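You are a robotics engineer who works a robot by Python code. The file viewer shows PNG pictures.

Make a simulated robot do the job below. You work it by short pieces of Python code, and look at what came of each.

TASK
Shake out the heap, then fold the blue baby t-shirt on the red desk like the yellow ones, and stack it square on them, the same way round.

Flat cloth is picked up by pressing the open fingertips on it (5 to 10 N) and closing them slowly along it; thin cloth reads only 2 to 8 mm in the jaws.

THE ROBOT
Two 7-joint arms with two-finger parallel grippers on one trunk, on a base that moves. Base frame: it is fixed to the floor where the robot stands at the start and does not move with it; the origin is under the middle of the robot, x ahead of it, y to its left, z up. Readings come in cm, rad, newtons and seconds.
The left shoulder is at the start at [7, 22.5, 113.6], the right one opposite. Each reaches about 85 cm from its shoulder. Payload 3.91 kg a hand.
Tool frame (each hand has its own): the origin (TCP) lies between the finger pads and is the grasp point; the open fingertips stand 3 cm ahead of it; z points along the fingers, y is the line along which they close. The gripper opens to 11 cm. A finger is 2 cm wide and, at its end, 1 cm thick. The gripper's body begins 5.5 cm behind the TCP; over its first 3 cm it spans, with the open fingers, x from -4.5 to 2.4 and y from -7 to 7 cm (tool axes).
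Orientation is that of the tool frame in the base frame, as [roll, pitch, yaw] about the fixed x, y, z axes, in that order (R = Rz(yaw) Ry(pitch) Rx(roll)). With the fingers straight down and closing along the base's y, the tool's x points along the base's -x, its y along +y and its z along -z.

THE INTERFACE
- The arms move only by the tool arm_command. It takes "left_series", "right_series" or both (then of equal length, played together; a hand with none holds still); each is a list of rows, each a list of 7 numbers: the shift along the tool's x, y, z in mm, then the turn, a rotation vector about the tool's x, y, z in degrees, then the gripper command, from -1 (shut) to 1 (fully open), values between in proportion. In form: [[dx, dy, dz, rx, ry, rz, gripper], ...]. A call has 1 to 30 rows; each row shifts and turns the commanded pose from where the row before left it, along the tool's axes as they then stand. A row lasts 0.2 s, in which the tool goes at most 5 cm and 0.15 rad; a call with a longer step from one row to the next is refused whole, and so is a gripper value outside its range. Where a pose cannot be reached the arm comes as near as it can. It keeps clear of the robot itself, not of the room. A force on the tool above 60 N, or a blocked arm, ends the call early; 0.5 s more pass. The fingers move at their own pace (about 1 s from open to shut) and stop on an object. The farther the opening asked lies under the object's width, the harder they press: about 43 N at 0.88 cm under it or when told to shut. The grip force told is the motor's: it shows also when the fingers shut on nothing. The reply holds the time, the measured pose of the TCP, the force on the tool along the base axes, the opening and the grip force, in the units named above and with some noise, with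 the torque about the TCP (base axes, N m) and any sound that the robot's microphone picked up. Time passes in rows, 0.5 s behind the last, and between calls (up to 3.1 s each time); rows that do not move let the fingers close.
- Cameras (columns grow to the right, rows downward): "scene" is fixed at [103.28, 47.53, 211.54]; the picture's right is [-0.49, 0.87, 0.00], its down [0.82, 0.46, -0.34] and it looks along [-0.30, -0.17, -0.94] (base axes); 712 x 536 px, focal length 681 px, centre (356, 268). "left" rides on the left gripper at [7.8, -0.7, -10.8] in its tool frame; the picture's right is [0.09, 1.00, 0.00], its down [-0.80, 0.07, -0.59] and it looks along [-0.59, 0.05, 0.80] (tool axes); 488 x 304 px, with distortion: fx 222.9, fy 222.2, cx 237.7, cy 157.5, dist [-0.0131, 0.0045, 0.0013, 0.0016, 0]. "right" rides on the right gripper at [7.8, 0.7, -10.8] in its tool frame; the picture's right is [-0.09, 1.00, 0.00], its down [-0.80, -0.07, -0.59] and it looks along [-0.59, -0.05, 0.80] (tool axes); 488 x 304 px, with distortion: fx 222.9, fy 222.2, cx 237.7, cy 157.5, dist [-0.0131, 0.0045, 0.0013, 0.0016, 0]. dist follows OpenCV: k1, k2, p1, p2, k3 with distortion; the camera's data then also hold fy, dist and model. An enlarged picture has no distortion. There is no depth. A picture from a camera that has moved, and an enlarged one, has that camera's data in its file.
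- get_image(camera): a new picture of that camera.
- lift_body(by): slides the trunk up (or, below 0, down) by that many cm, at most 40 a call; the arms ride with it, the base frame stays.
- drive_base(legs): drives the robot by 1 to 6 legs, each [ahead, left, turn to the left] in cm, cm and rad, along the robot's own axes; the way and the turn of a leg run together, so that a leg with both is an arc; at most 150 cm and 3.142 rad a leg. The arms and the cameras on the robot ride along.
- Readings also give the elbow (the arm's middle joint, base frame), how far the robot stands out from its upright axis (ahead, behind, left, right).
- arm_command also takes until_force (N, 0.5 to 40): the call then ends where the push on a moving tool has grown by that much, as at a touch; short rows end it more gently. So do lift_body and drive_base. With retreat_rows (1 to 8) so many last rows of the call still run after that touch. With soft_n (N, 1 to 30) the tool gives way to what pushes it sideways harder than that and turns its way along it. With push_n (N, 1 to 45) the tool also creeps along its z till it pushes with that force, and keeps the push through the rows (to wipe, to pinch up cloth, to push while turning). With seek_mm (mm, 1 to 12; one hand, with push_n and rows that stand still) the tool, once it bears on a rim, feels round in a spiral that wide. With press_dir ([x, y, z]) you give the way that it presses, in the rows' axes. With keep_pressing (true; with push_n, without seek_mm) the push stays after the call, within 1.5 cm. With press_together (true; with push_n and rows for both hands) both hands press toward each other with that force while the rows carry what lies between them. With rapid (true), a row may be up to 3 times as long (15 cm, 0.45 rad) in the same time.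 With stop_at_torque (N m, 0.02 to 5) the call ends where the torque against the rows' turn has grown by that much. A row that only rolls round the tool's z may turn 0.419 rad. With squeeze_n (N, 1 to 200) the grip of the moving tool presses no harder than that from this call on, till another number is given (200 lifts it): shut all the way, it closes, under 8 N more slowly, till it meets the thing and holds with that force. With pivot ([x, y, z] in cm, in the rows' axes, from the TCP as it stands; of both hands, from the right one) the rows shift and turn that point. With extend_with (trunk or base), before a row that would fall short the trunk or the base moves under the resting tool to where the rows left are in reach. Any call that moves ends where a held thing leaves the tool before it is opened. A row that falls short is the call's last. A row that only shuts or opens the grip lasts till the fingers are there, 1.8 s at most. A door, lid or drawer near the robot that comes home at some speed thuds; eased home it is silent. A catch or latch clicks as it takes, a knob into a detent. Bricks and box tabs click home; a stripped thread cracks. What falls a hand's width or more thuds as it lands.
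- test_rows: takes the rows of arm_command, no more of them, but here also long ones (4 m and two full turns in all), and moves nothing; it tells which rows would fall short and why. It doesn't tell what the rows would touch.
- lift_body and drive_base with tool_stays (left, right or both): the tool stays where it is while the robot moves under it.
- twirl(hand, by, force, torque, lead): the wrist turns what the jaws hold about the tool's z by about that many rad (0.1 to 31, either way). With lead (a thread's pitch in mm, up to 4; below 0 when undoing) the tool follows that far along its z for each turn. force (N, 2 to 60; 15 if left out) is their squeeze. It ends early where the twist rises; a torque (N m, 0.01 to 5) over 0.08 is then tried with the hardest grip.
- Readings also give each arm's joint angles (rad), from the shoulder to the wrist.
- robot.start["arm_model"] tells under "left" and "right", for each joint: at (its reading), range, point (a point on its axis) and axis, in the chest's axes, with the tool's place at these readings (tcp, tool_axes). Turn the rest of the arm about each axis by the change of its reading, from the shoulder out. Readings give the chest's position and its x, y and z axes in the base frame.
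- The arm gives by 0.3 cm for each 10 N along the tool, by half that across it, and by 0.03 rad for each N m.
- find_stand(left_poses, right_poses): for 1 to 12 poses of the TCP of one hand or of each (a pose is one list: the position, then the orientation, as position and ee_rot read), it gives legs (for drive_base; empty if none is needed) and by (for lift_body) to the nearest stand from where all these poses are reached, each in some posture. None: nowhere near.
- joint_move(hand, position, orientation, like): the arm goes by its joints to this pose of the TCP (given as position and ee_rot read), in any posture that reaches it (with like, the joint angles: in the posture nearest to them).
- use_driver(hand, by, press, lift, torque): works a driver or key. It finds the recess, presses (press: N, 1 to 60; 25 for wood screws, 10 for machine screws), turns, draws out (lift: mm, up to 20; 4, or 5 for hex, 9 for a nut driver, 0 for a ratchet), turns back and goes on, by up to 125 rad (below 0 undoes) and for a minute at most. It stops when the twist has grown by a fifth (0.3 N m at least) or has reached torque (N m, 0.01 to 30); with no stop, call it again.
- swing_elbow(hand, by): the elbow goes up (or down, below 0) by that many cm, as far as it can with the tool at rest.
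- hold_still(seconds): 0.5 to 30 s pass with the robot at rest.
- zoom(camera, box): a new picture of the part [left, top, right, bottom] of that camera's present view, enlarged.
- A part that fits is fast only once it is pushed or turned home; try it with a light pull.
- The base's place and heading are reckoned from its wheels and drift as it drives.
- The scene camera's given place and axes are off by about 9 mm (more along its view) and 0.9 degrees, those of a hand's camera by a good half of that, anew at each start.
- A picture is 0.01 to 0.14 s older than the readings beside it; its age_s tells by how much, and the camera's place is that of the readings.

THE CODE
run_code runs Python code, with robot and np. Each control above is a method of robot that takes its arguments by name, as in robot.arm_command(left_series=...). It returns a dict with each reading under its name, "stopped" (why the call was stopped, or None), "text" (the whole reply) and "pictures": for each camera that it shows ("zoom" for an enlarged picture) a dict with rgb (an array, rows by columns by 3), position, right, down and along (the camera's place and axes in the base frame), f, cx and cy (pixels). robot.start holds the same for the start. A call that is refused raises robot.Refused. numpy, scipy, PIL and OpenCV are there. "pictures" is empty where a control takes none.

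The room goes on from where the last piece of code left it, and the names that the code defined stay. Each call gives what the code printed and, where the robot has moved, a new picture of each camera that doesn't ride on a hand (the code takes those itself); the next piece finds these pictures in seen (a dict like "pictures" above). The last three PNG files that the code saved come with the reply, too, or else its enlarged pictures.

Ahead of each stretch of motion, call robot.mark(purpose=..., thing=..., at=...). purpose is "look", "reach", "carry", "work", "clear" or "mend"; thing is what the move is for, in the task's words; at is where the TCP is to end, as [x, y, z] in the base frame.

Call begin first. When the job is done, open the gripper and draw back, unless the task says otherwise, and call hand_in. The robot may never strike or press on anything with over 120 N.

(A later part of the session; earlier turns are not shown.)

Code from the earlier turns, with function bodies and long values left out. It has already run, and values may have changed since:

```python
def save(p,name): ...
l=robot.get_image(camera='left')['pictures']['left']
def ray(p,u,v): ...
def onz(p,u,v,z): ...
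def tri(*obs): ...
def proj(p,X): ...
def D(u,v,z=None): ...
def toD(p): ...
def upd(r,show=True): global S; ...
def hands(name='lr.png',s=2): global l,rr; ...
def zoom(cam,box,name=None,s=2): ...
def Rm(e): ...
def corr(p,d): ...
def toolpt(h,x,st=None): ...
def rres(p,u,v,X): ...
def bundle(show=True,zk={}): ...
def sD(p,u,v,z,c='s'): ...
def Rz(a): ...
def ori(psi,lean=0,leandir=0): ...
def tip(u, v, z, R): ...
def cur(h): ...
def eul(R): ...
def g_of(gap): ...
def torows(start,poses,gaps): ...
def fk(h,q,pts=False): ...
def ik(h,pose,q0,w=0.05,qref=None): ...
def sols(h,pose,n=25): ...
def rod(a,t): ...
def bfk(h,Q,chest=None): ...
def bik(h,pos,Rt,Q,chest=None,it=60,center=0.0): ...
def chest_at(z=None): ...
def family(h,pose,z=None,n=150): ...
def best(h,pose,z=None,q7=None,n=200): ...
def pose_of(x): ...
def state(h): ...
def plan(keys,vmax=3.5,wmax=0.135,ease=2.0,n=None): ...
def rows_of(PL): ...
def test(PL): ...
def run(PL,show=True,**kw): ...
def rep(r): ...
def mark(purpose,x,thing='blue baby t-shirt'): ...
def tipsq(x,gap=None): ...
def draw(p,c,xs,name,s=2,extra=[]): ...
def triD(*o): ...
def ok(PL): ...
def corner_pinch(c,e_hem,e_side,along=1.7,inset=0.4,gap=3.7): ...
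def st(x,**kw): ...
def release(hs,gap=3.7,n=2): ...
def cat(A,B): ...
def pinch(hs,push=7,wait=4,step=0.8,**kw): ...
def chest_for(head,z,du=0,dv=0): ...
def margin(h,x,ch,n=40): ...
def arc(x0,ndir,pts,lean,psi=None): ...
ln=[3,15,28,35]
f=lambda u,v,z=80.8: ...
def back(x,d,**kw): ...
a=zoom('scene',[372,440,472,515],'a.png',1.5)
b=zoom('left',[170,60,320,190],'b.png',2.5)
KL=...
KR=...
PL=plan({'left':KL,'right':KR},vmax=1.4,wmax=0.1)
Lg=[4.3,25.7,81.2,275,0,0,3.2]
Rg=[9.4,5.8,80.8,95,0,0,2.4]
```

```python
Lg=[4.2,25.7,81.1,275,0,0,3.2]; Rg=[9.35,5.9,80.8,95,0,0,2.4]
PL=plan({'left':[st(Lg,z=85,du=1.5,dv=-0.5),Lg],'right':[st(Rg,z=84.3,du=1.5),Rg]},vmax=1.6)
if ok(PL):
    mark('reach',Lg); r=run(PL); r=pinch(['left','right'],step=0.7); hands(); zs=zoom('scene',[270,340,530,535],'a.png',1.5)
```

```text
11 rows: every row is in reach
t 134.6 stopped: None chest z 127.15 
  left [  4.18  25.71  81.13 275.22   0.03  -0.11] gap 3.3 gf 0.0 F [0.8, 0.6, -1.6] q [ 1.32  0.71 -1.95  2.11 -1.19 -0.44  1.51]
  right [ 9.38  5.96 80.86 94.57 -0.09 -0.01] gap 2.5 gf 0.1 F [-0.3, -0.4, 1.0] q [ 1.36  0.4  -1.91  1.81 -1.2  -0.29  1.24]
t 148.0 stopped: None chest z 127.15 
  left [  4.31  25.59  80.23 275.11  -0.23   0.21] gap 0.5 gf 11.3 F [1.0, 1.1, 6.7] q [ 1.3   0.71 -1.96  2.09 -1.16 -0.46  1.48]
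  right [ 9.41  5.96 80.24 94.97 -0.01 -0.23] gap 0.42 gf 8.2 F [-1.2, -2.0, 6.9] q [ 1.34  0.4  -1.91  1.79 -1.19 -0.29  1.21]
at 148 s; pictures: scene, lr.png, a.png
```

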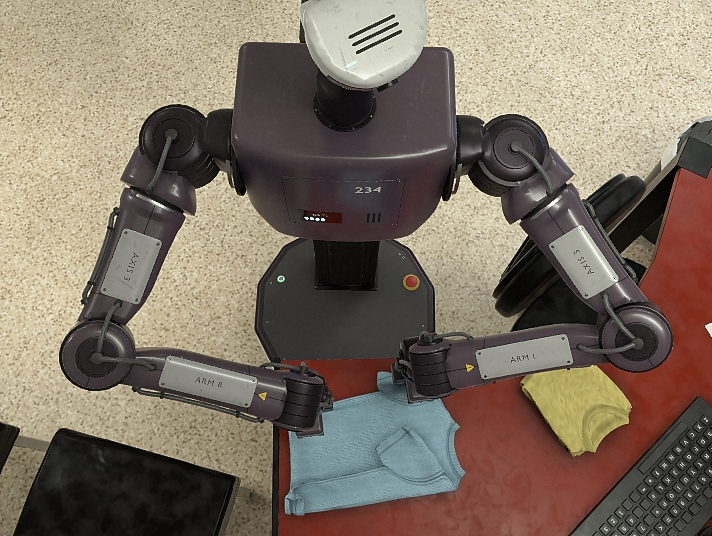

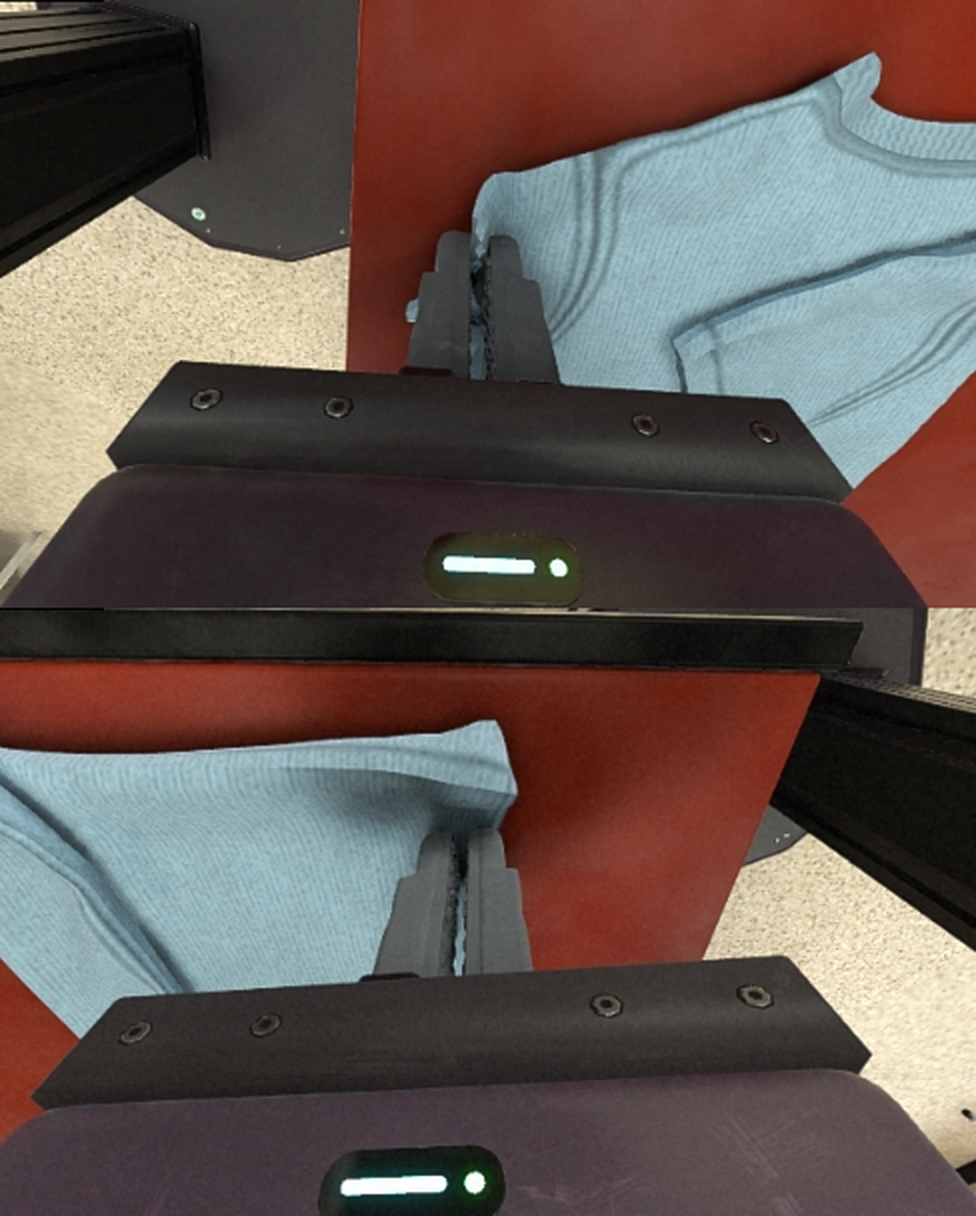

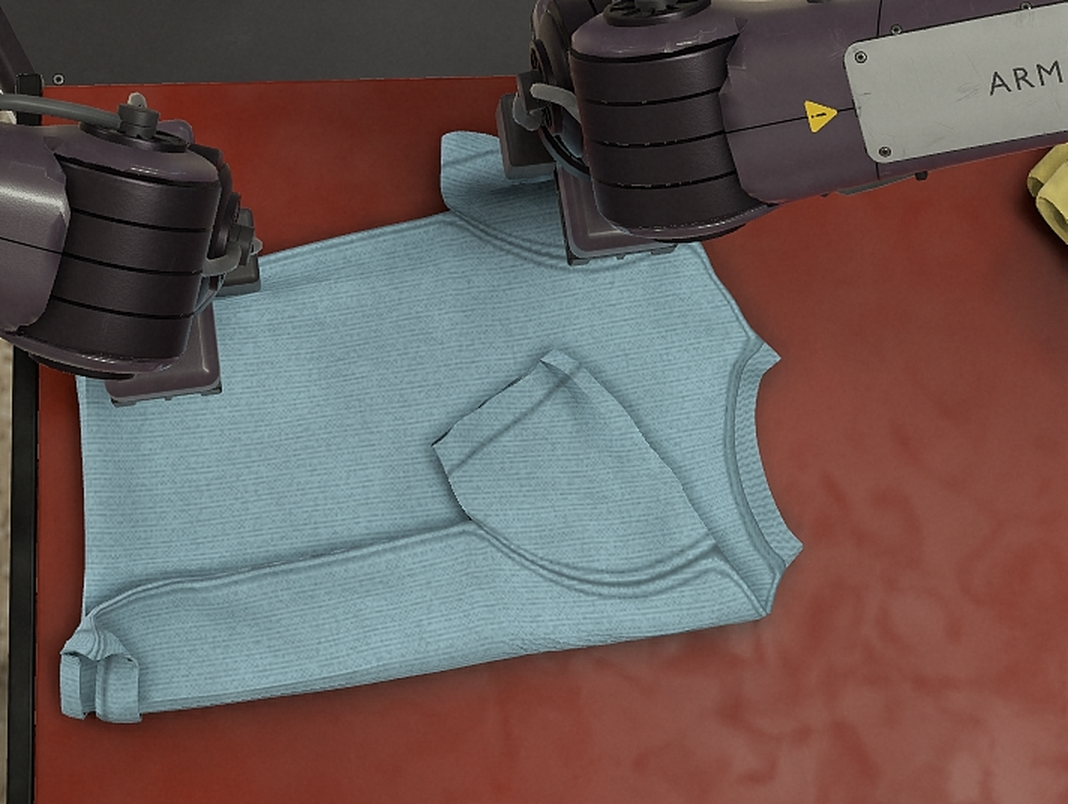

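```python
sl,sr=state('left'),state('right')
KL=arc(sl,6,[(1.5,4.1),(6.3,7.3),(10.9,5.6),(12.7,2.5)],ln,276); KR=arc(sr,6,[(0.6,2.5),(3.2,4.3),(5.8,3.4),(6.45,1.9)],ln,96)
PL=plan({'left':KL,'right':KR},vmax=1.3,wmax=0.06)
if ok(PL):
    mark('work',KL[-1]); r=run(PL); hands(); zs=zoom('scene',[270,340,530,535],'a.png',1.5)
```

```text
18 rows: every row is in reach
t 152.1 stopped: None chest z 127.38 
  left [ 16.93  26.97  82.19 276.    34.82   3.35] gap 0.48 gf 10.4 F [-1.1, 0.8, 0.1] q [ 1.49  0.24 -2.26  1.03 -1.29  0.78  0.88]
  right [15.97  6.78 81.91 95.81 34.3   3.37] gap 0.4 gf 7.2 F [1.0, 0.1, 0.5] q [ 1.38 -0.3  -2.51  0.57 -1.43  1.02  0.58]
at 152 s; pictures: scene, lr.png, a.png
```

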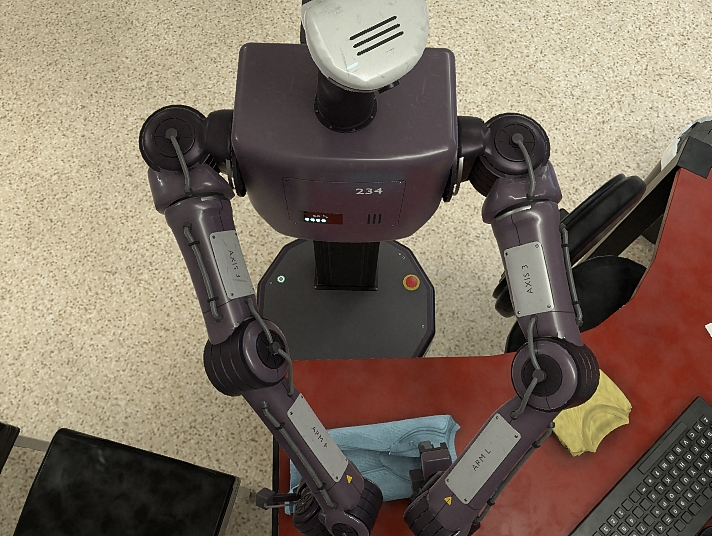

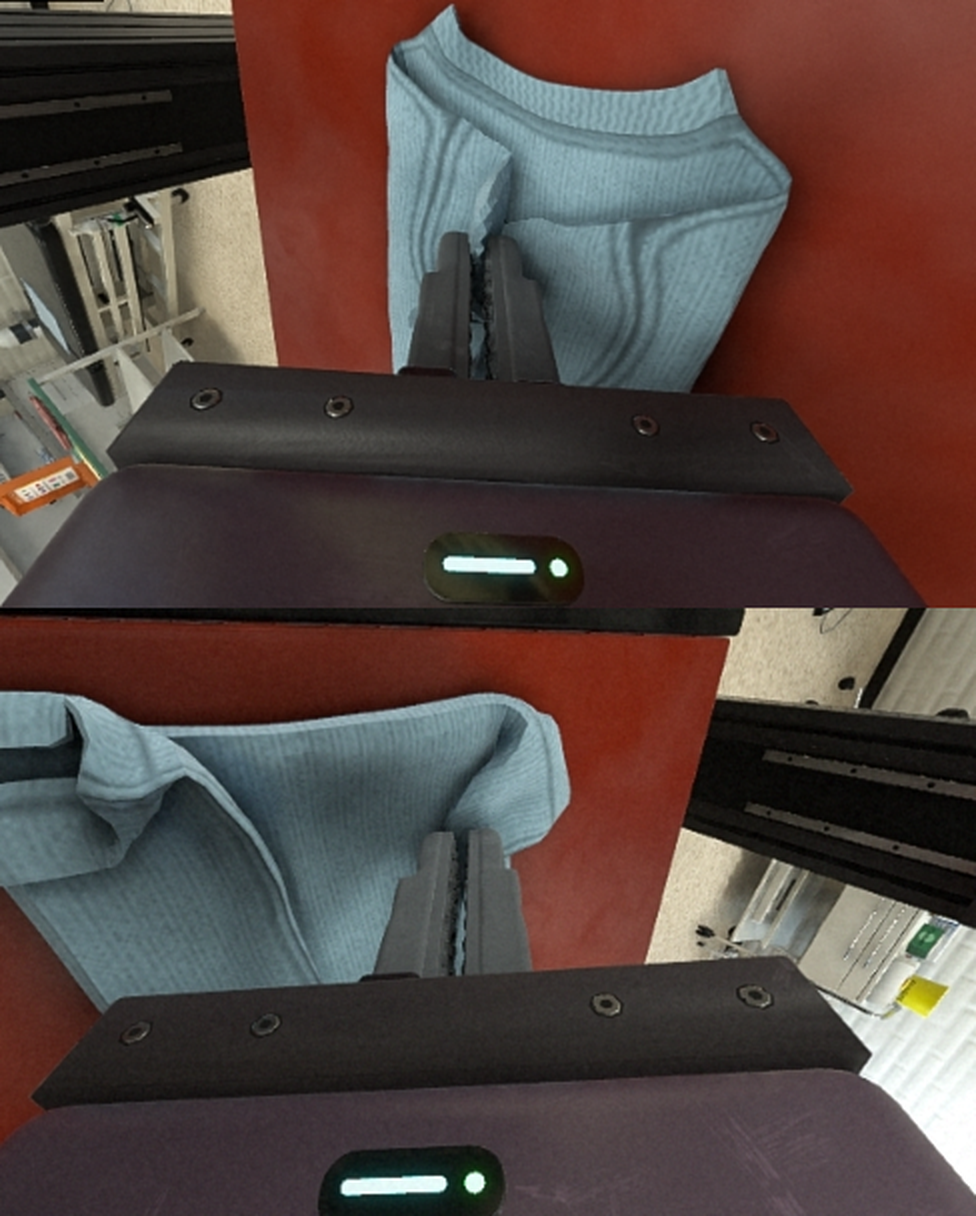

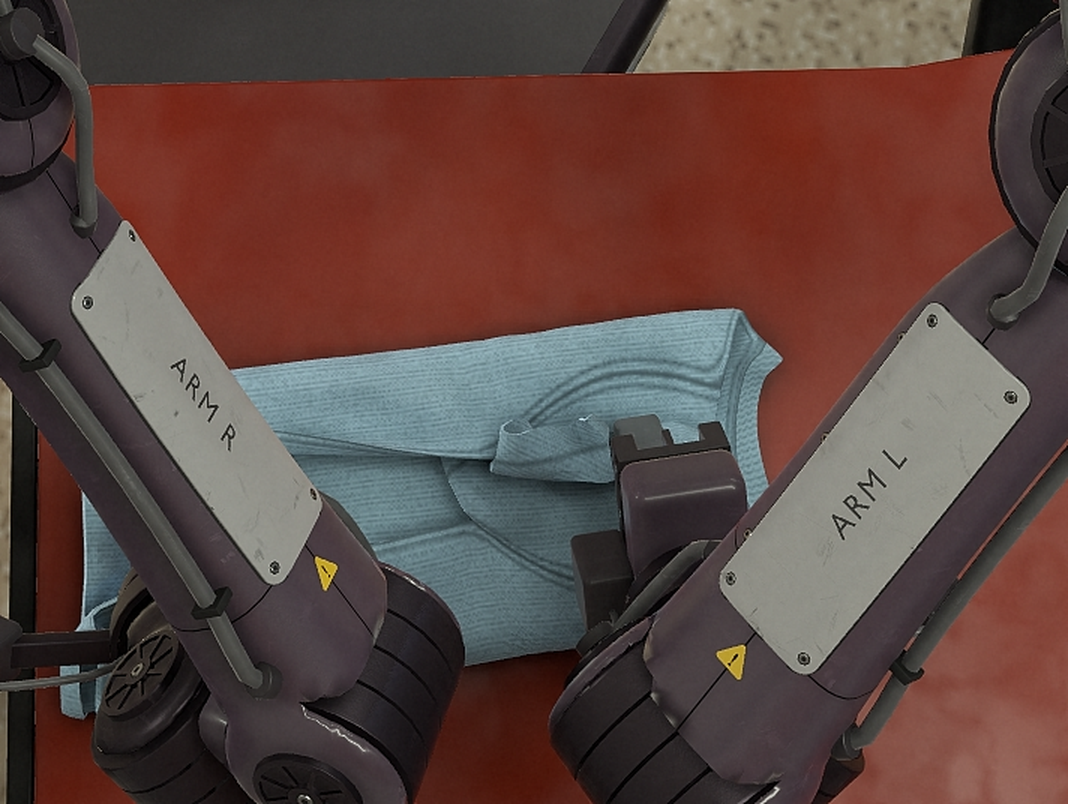

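```python
for n,(u,v) in dict(n1=(237,370),n2=(480,340),n3=(640,316),n4=(738,308),f3=(500,660),f0=(75,717),nk=(783,359)).items(): print(n,f(u,v))
sl,sr=state('left'),state('right')
PL={h:np.array([st(x,dz=0.3,gap=2.8,dlu=-1),st(x,dz=0.4,du=0.2,gap=2.8,dlu=-3),st(x,dz=0.4,du=0.5,gap=2.8,dlu=-6)]+[st(x,dz=dz,du=du,dlu=dl,gap=2.8) for du,dz,dl in ((1.0,0.7,-10),(1.6,1.4,-15),(2.1,2.3,-21),(2.4,3.3,-27),(2.5,4.0,-32),(2.5,4.3,-34))]) for h,x in (('left',sl),('right',sr))}
if ok(PL):
    mark('clear',PL['left'][-1]); r=run(PL); hands(); zs=zoom('scene',[270,340,530,535],'a.png',1.5)
```

```text
n1 [12.92  9.19 80.8 ]
n2 [12.06 20.37 80.8 ]
n3 [11.3  27.79 80.8 ]
n4 [11.13 32.34 80.8 ]
f3 [25.97 20.43 80.8 ]
f0 [27.5   1.63 80.8 ]
nk [13.52 34.19 80.8 ]
9 rows: every row is in reach
t 154.7 stopped: None chest z 127.22 
  left [ 19.35  27.07  86.55 276.32   1.11   3.76] gap 2.79 gf 0.0 F [-1.4, 2.3, -2.3] q [ 1.67  0.67 -2.07  1.78 -1.07  0.03  1.26]
  right [18.25  6.68 86.32 95.69  0.42  3.67] gap 2.79 gf 0.1 F [-1.0, -0.2, -0.4] q [ 1.66  0.2  -2.06  1.57 -1.16  0.07  1.2 ]
at 155 s; pictures: scene, lr.png, a.png
```

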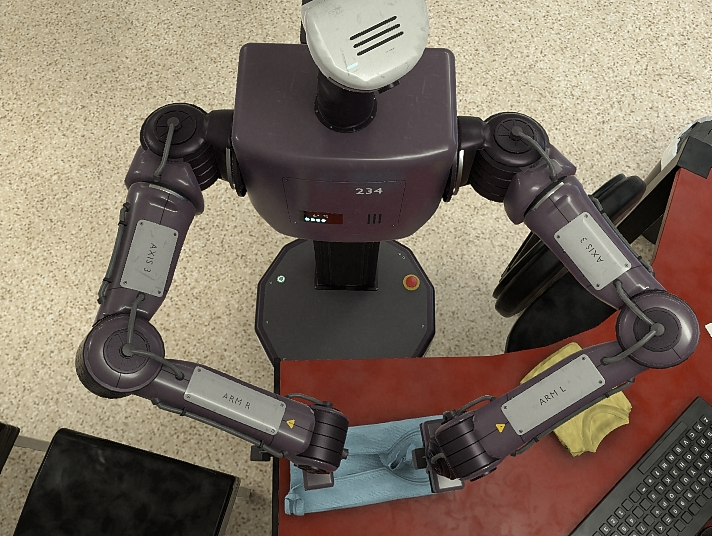

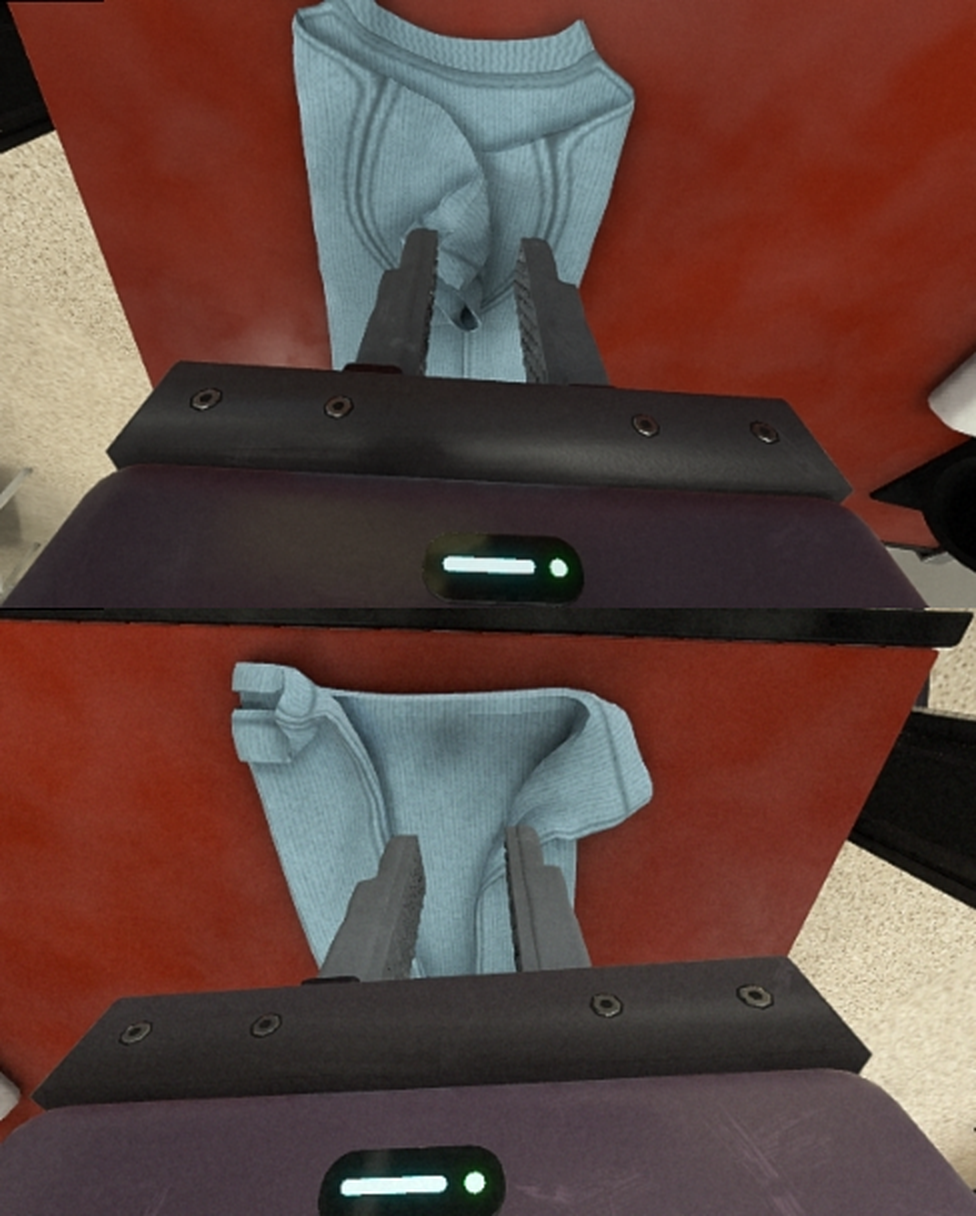

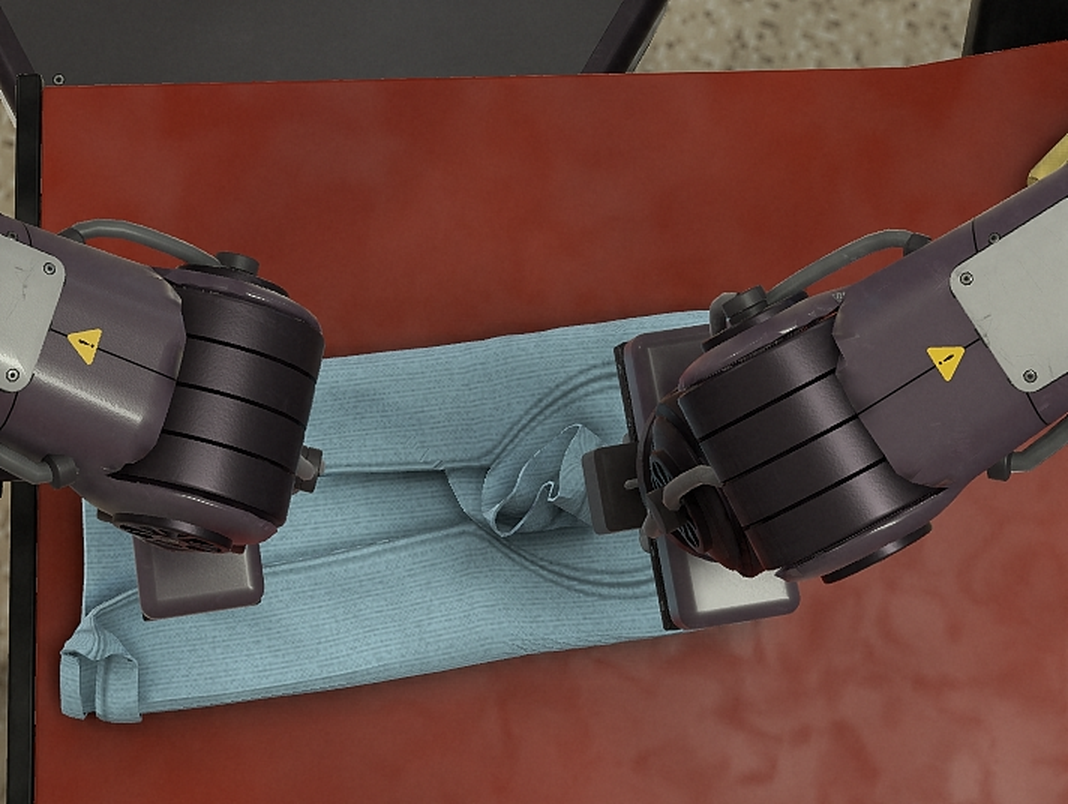

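```python
a=zoom('right',[230,20,350,140],'a.png',2.5); b=zoom('left',[170,50,290,180],'b.png',2.5); c=zoom('scene',[375,430,435,480],'c.png',1.5)
for z in (81,82,83): print(z,'corner',sD(rr,652/2,(793-608)/2,z,'r'),'hem',sD(rr,622/2,(712-608)/2,z,'r'),'loop',sD(rr,580/2,(690-608)/2,z,'r'),'fold',sD(rr,577/2,(845-608)/2,z,'r'))
```

```text
81 corner [10.15  5.96 81.  ] hem [12.06  2.71 81.  ] loop [13.85  1.93 81.  ] fold [13.13  8.43 81.  ]
82 corner [10.55  5.67 82.  ] hem [12.37  2.59 82.  ] loop [14.07  1.85 82.  ] fold [13.38  8.02 82.  ]
83 corner [10.96  5.39 83.  ] hem [12.68  2.47 83.  ] loop [14.29  1.78 83.  ] fold [13.64  7.6  83.  ]
at 155 s; pictures: a.png, b.png, c.png
```

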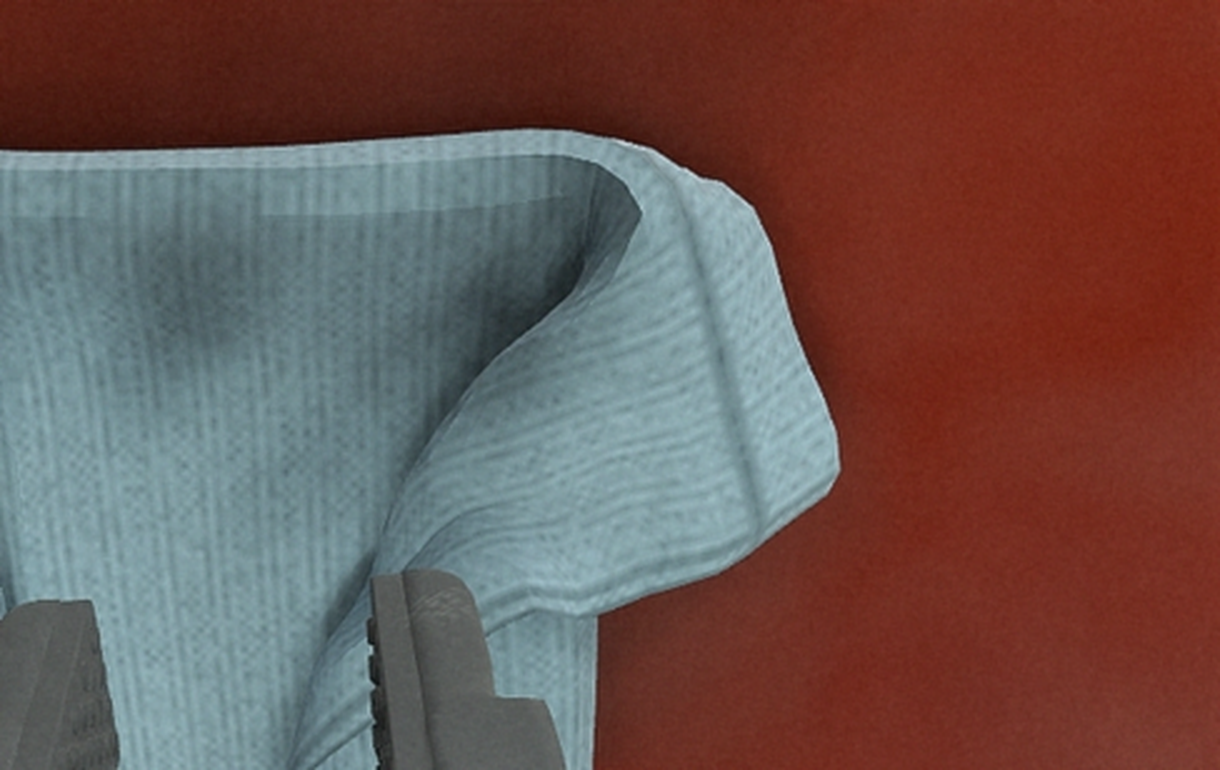

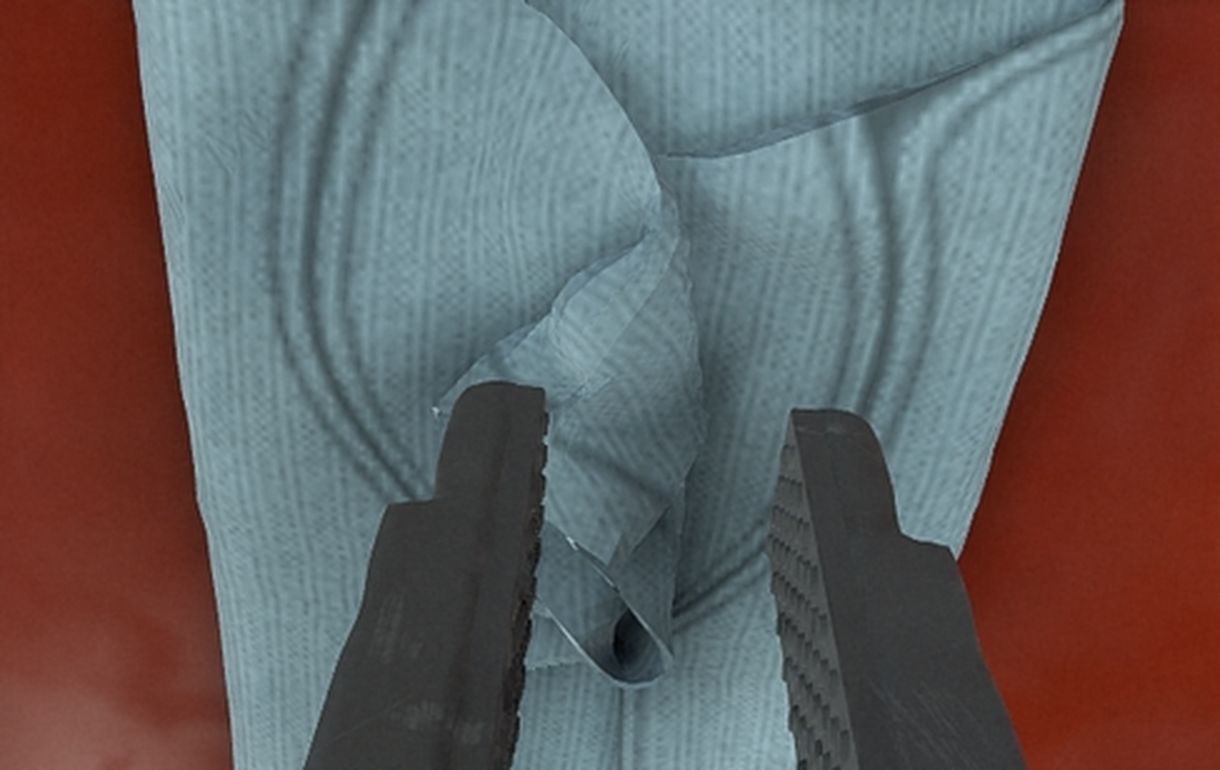

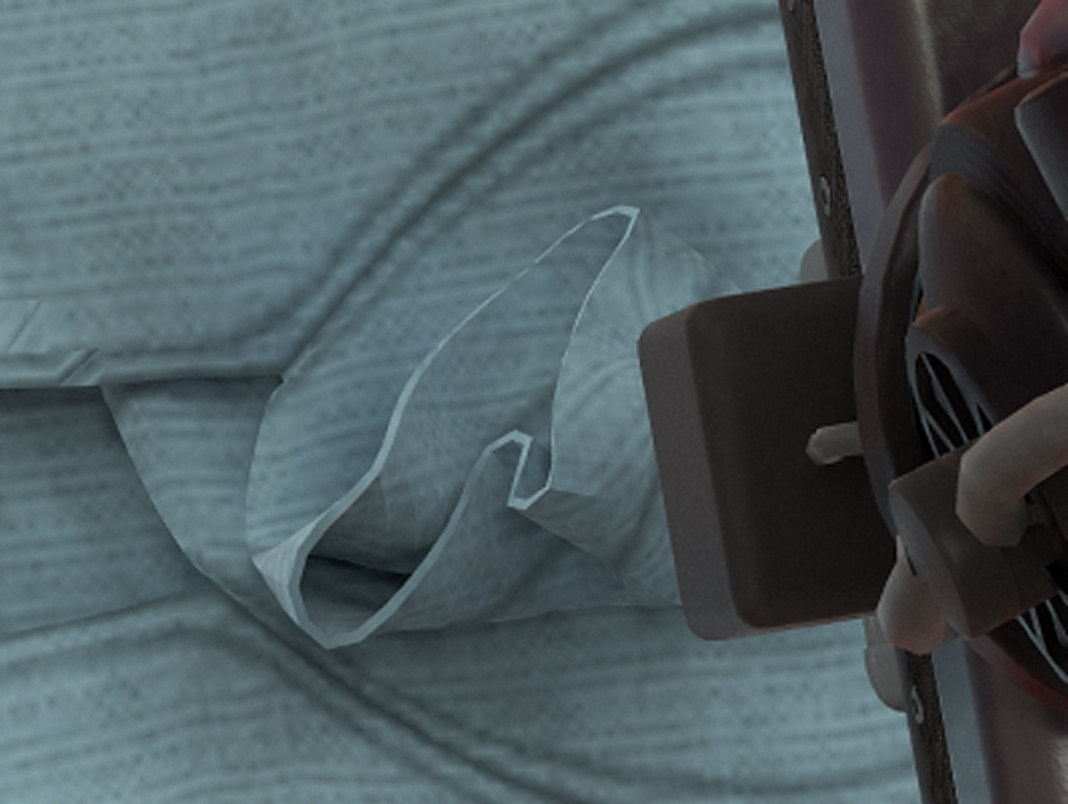

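```python
KL=[[15.5,25,86.3,276,0,2,0],[12.9,23.7,84,276,0,0,0],[13.3,23.6,81.7,276,0,0,0],[17,23.4,81.65,276,0,0,0],[21,23.3,81.65,276,0,0,0],[24.0,23.2,81.6,276,0,0,0],[26.3,23.5,85,276,0,0,0]]
KR=[[12,6.5,86,90,0,2,0],[8.0,6.0,83.8,85,0,0,0],[8.4,5.8,80.8,80,0,0,0],[12.3,5.0,81.75,80,0,0,0],[16.5,4.3,81.65,80,0,0,0],[20.0,3.9,81.5,80,0,0,0],[21.8,4.5,85,85,0,0,0]]
PL=plan({'left':KL,'right':KR},vmax=1.4,wmax=0.1)
if ok(PL):
    mark('work',KL[-2]); r=run(PL); hands(); zs=zoom('scene',[270,340,530,535],'a.png',1.5)
```

```text
24 rows: every row is in reach
t 159.8 stopped: None chest z 127.14 
  left [ 26.33  23.39  84.98 275.8    0.12  -0.28] gap 0.0 gf 33.5 F [-1.3, 0.5, -1.3] q [ 1.62  0.38 -2.09  1.41 -1.09  0.12  1.21]
  right [21.83  4.45 84.99 84.89  0.22  0.15] gap 0.0 gf 33.0 F [-0.9, -0.1, -0.3] q [ 1.62  0.26 -2.08  1.47 -1.09  0.1   1.24]
at 160 s; pictures: scene, lr.png, a.png
```

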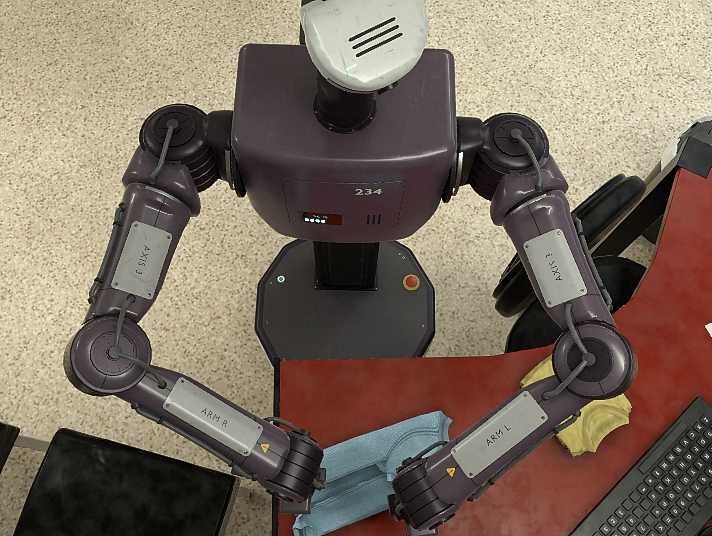

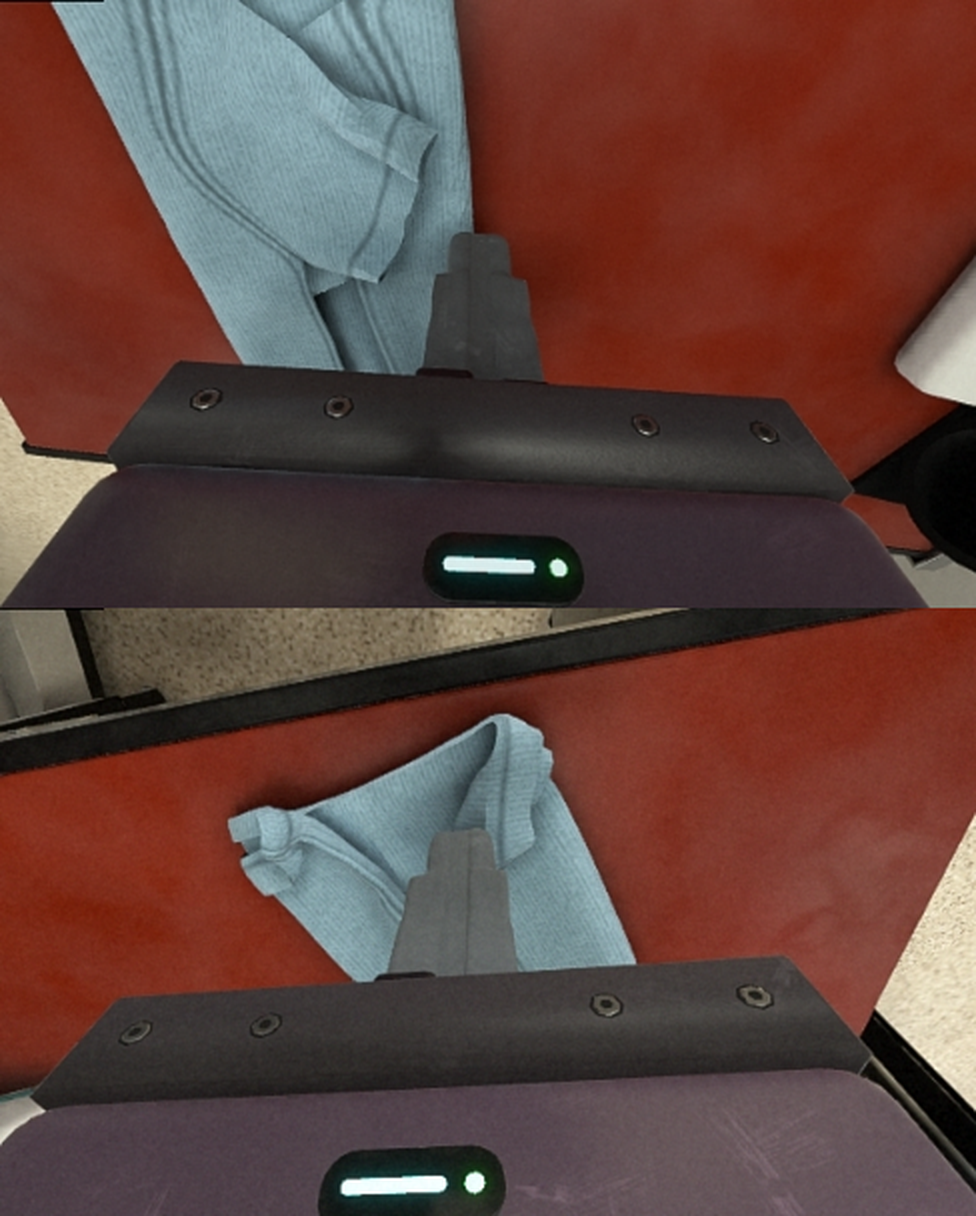

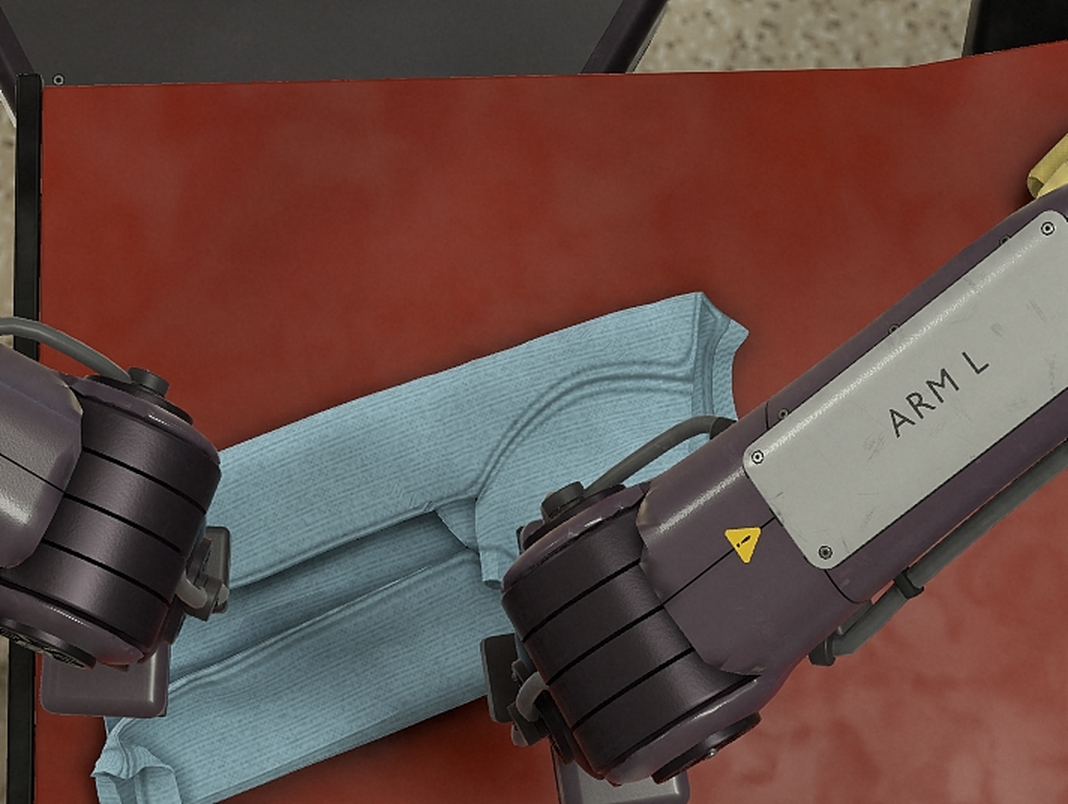

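```python
a=zoom('right',[100,35,340,185],'a.png',2.5); b=zoom('right',[205,45,305,145],'b.png',2.5)
for n,(u,v) in dict(n1=(220,452),n2=(400,386),n3=(550,333),n4=(700,292),f1=(220,802),f2=(350,750),f3=(482,697),nk=(750,331),hc=(93,773)).items(): print(n,f(u,v))
for z in (81,82,83): print(z,[sD(rr,u/2,(v-608)/2,z,'r') for u,v in ((500,715),(550,755),(500,865),(560,795),(635,960),(230,823),(275,897),(350,978),(400,765))])
print([sD(l,u/2,v/2,80.9,'l') for u,v in ((455,5),(472,225),(55,5),(243,362))])
```

```text
n1 [16.51  8.31 80.8 ]
n2 [13.95 16.6  80.8 ]
n3 [11.88 23.6  80.8 ]
n4 [10.33 30.65 80.8 ]
f1 [31.26  7.89 80.8 ]
f2 [29.4  13.63 80.8 ]
f3 [27.47 19.54 80.8 ]
nk [12.19 32.79 80.8 ]
hc [29.83  2.39 80.8 ]
81 [array([19.93,  0.94, 81.  ]), array([18.23,  2.71, 81.  ]), array([20.85,  7.14, 81.  ]), array([17.96,  4.38, 81.  ]), array([14.71, 13.99, 81.  ]), array([31.84,  3.05, 81.  ]), array([31.57,  6.9 , 81.  ]), array([29.84, 12.51, 81.  ]), array([24.06,  2.03, 81.  ])]
82 [array([19.95,  0.74, 82.  ]), array([18.35,  2.42, 82.  ]), array([20.81,  6.6 , 82.  ]), array([18.09,  3.99, 82.  ]), array([15.02, 13.07, 82.  ]), array([31.19,  2.74, 82.  ]), array([30.94,  6.37, 82.  ]), array([29.31, 11.67, 82.  ]), array([23.84,  1.78, 82.  ])]
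83 [array([19.97,  0.55, 83.  ]), array([18.46,  2.12, 83.  ]), array([20.78,  6.06, 83.  ]), array([18.22,  3.6 , 83.  ]), array([15.34, 12.14, 83.  ]), array([30.54,  2.42, 83.  ]), array([30.3 ,  5.84, 83.  ]), array([28.77, 10.82, 83.  ]), array([23.63,  1.52, 83.  ])]
[array([24.19, 30.49, 80.9 ]), array([26.26, 22.72, 80.9 ]), array([10.93, 27.98, 80.9 ]), array([15.41, 12.31, 80.9 ])]
at 160 s; pictures: a.png, b.png
```

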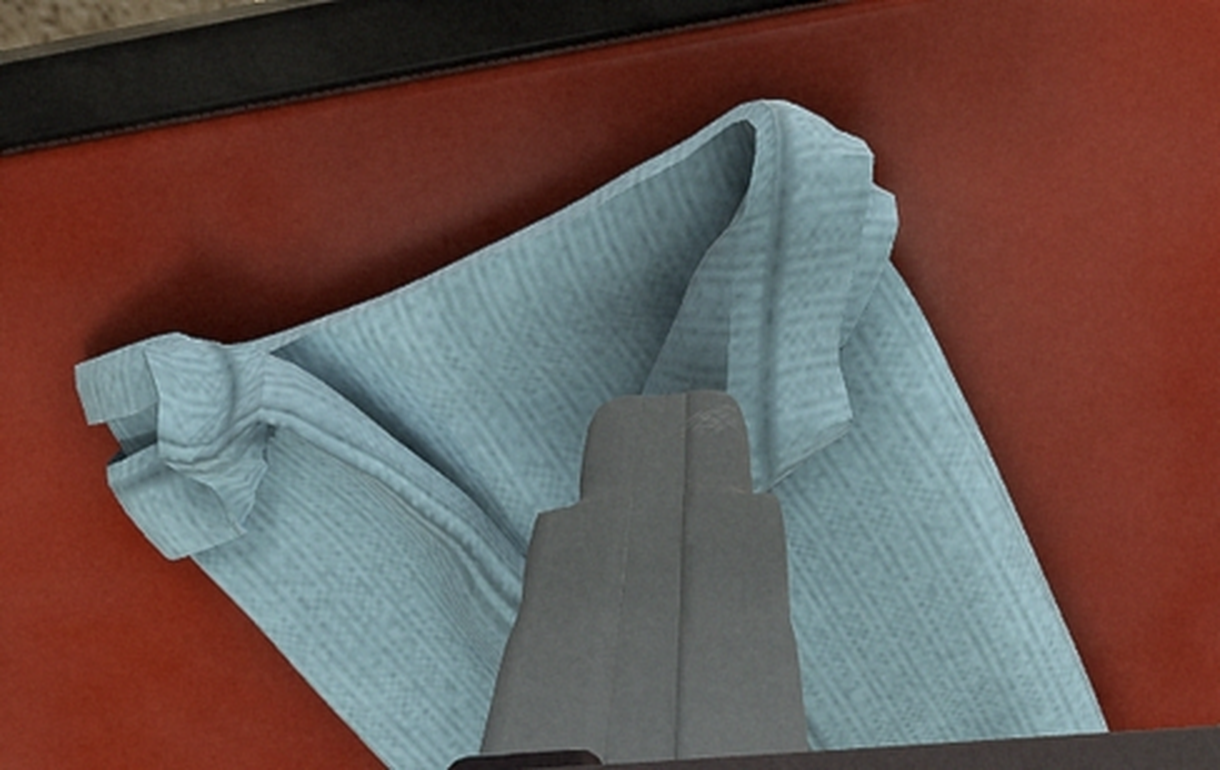

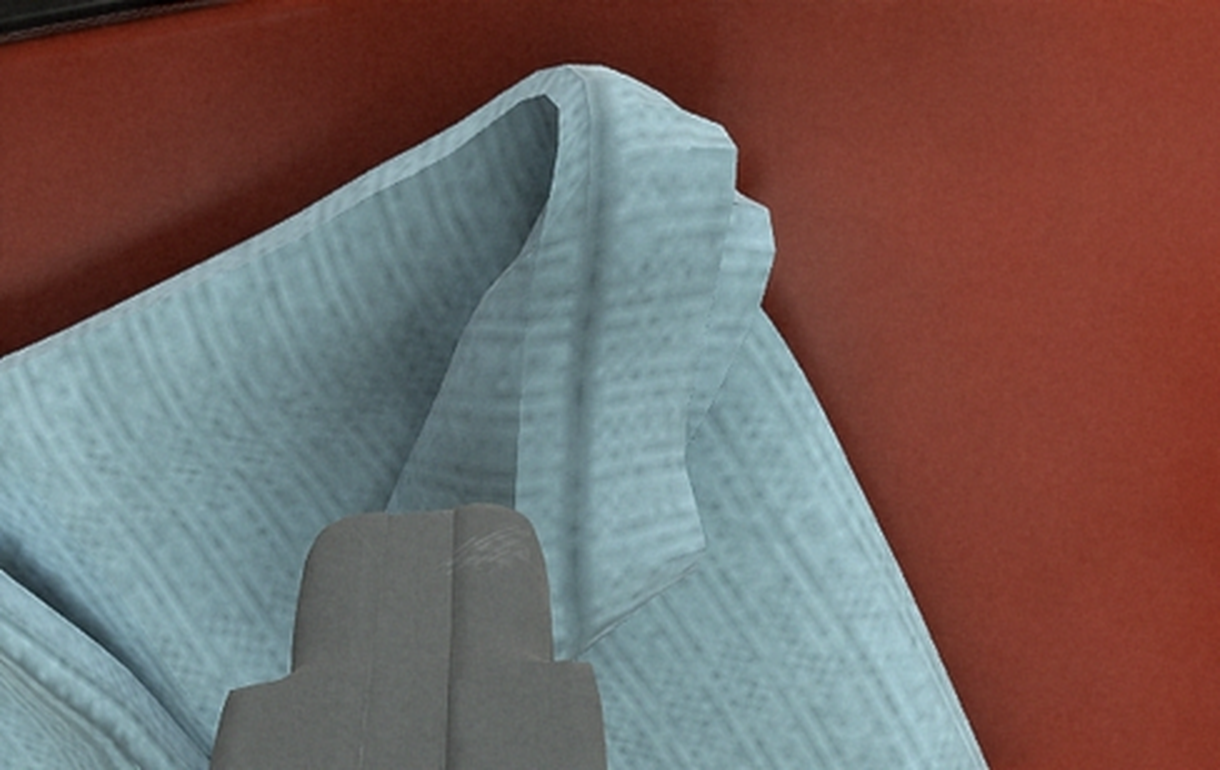

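```python
ra3=a; rb3=b
c=zoom('scene',[283,500,333,536],'a.png',1.5); d=zoom('right',[105,85,185,160],'b.png',2.5)
ch=chest_for(-3.8,127); ch2=chest_for(-3.8,120)
for nm,h,x in (('pin0','left',[20.7,17,80.4,272,0,0,9]),('pin1','left',[17.5,15,80.4,342,0,0,9]),('Ls','left',[3.5,19.5,80.3,268,0,9,3]),('Rs','right',[3.5,9.5,80.3,88,0,-9,3]),
    ('Le0','left',[30.5,19,83,268,0,9,0]),('Le20','left',[30.5,19,83,268,20,9,0]),('Le30','left',[30.5,19,83,268,30,9,0]),('Re20','right',[30.5,9,83,88,20,-9,0]),('Re30','right',[30.5,9,83,88,30,-9,0]),
    ('R1s','right',[17.8,29.5,80.3,198,0,0,5]),('R1e','right',[25.5,5,83,198,13,-43,0]),('Lc','left',[28.3,10.9,80.3,288,10,8,3])):
    print(nm,'%.2f %.2f'%(margin(h,x,ch,60),margin(h,x,ch2,60)))
```

```text
pin0 0.45 0.36
pin1 0.33 0.22
Ls 0.27 0.08
Rs 0.48 0.47
Le0 0.52 0.44
Le20 0.36 0.31
Le30 0.10 0.16
Re20 -1.00 -1.00
Re30 -1.00 -1.00
R1s -1.00 -1.00
R1e 0.20 0.34
Lc 0.49 0.44
at 160 s; pictures: a.png, b.png
```

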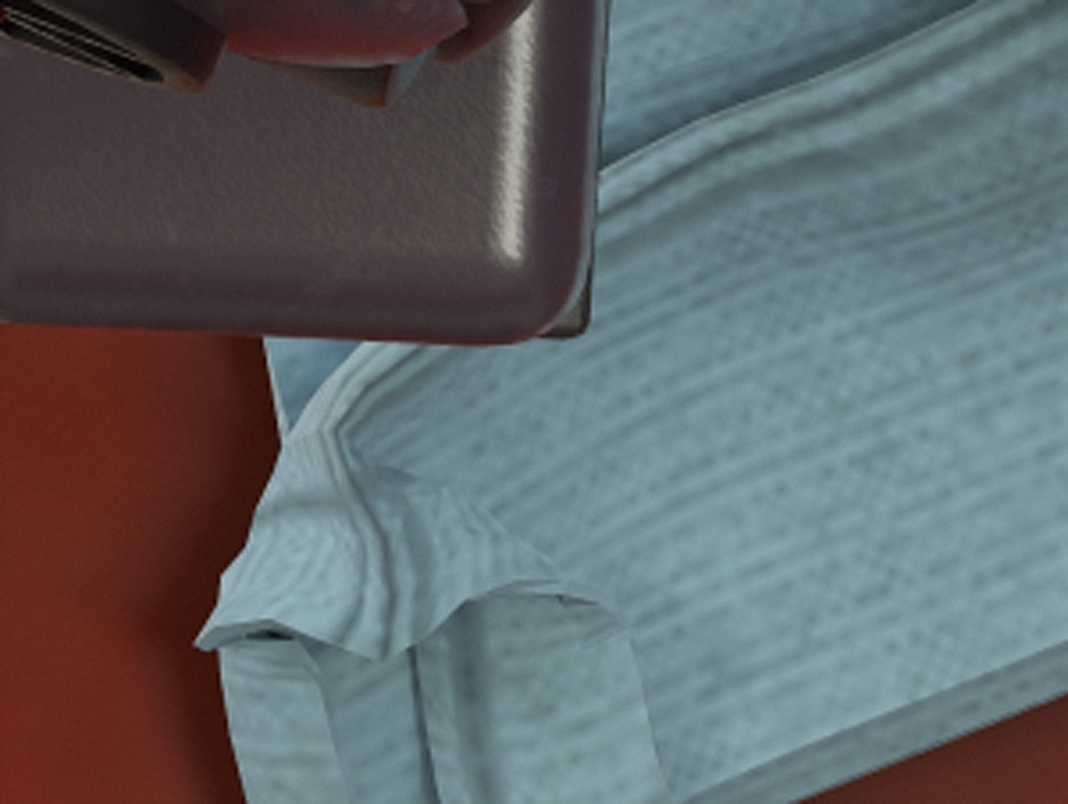

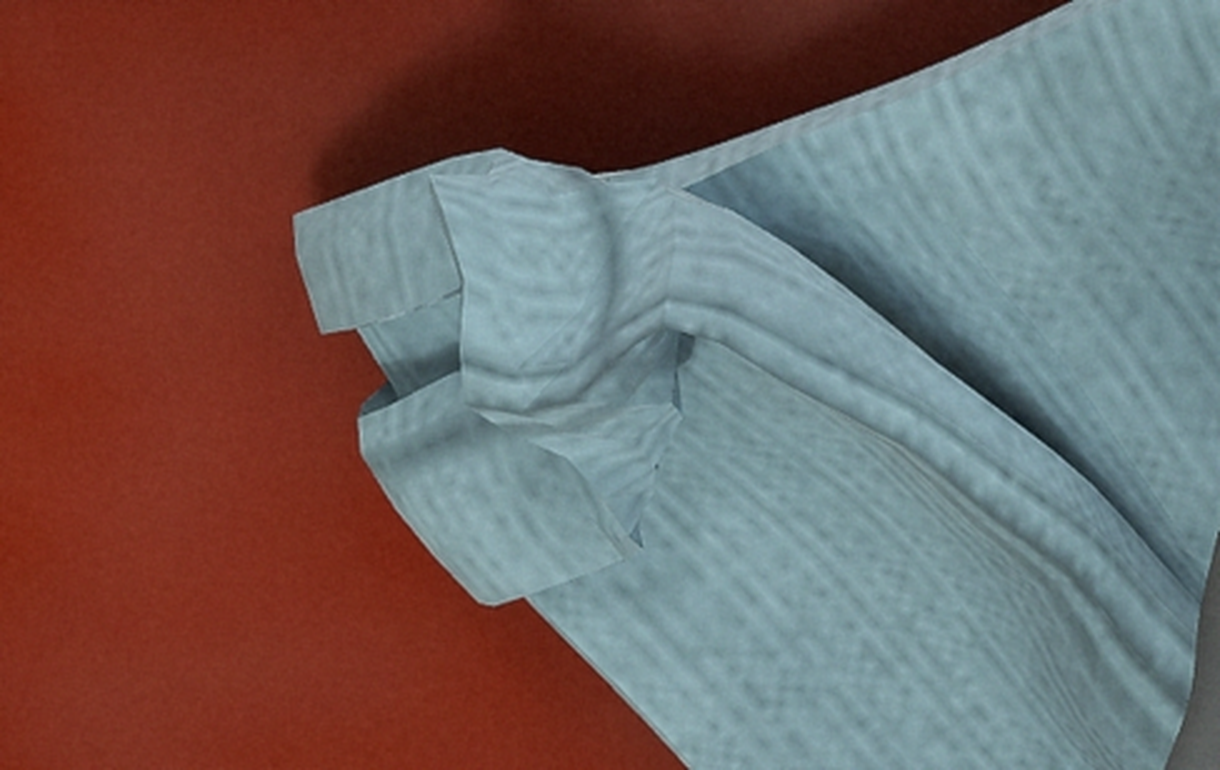

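```python
print(triD(('s',c,197/1.5,645/1.5),('r',d,430/2.5,176/2.5)),triD(('s',c,378/1.5,660/1.5),('r',d,465/2.5,400/2.5)),triD(('s',c,630/1.5,635/1.5),('r',d,622/2.5,558/2.5)),triD(('s',c,325/1.5,430/1.5),('r',d,667/2.5,315/2.5)))
for head in (-4,2,8):
  for zt in (127,120):
    ch=chest_for(head,zt)
    for vc in (13,16):
        print(head,zt,vc,np.array([margin(h,x,ch,50) for h,x in (('left',[3.5,vc+5,80.3,270,0,9,3]),('left',[30.5,vc+5,83,270,15,9,0]),('left',[30.5,vc+5,83,270,25,9,0]),('right',[30.5,vc-5,83,90,15,-9,0]),('right',[30.5,vc-5,83,90,25,-9,0]))]))
```

```text
(array([29.91,  2.42, 82.14]), [0.01, 0.01]) (array([30.08,  3.97, 82.85]), [0.0, 0.0]) (array([30.  ,  6.  , 81.94]), [0.01, 0.01]) (array([28.26,  3.57, 82.82]), [0.02, 0.02])
-4 127 13 [ 0.28  0.42  0.3  -1.   -1.  ]
-4 127 16 [ 0.24  0.41  0.3  -1.   -1.  ]
-4 120 13 [ 0.11  0.36  0.26 -1.   -1.  ]
-4 120 16 [ 0.06  0.35  0.24 -1.   -1.  ]
2 127 13 [ 0.34  0.4   0.18 -1.   -1.  ]
2 127 16 [ 0.3   0.39  0.22 -1.   -1.  ]
2 120 13 [ 0.17  0.37  0.21 -1.   -1.  ]
2 120 16 [ 0.12  0.33  0.22 -1.   -1.  ]
8 127 13 [ 0.4   0.37 -1.   -1.   -1.  ]
8 127 16 [ 0.36  0.37 -1.   -1.   -1.  ]
8 120 13 [ 0.24  0.31  0.02 -1.   -1.  ]
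8 120 16 [ 0.19  0.34  0.05 -1.   -1.  ]
at 160 s; pictures: none, as the robot has not moved
```

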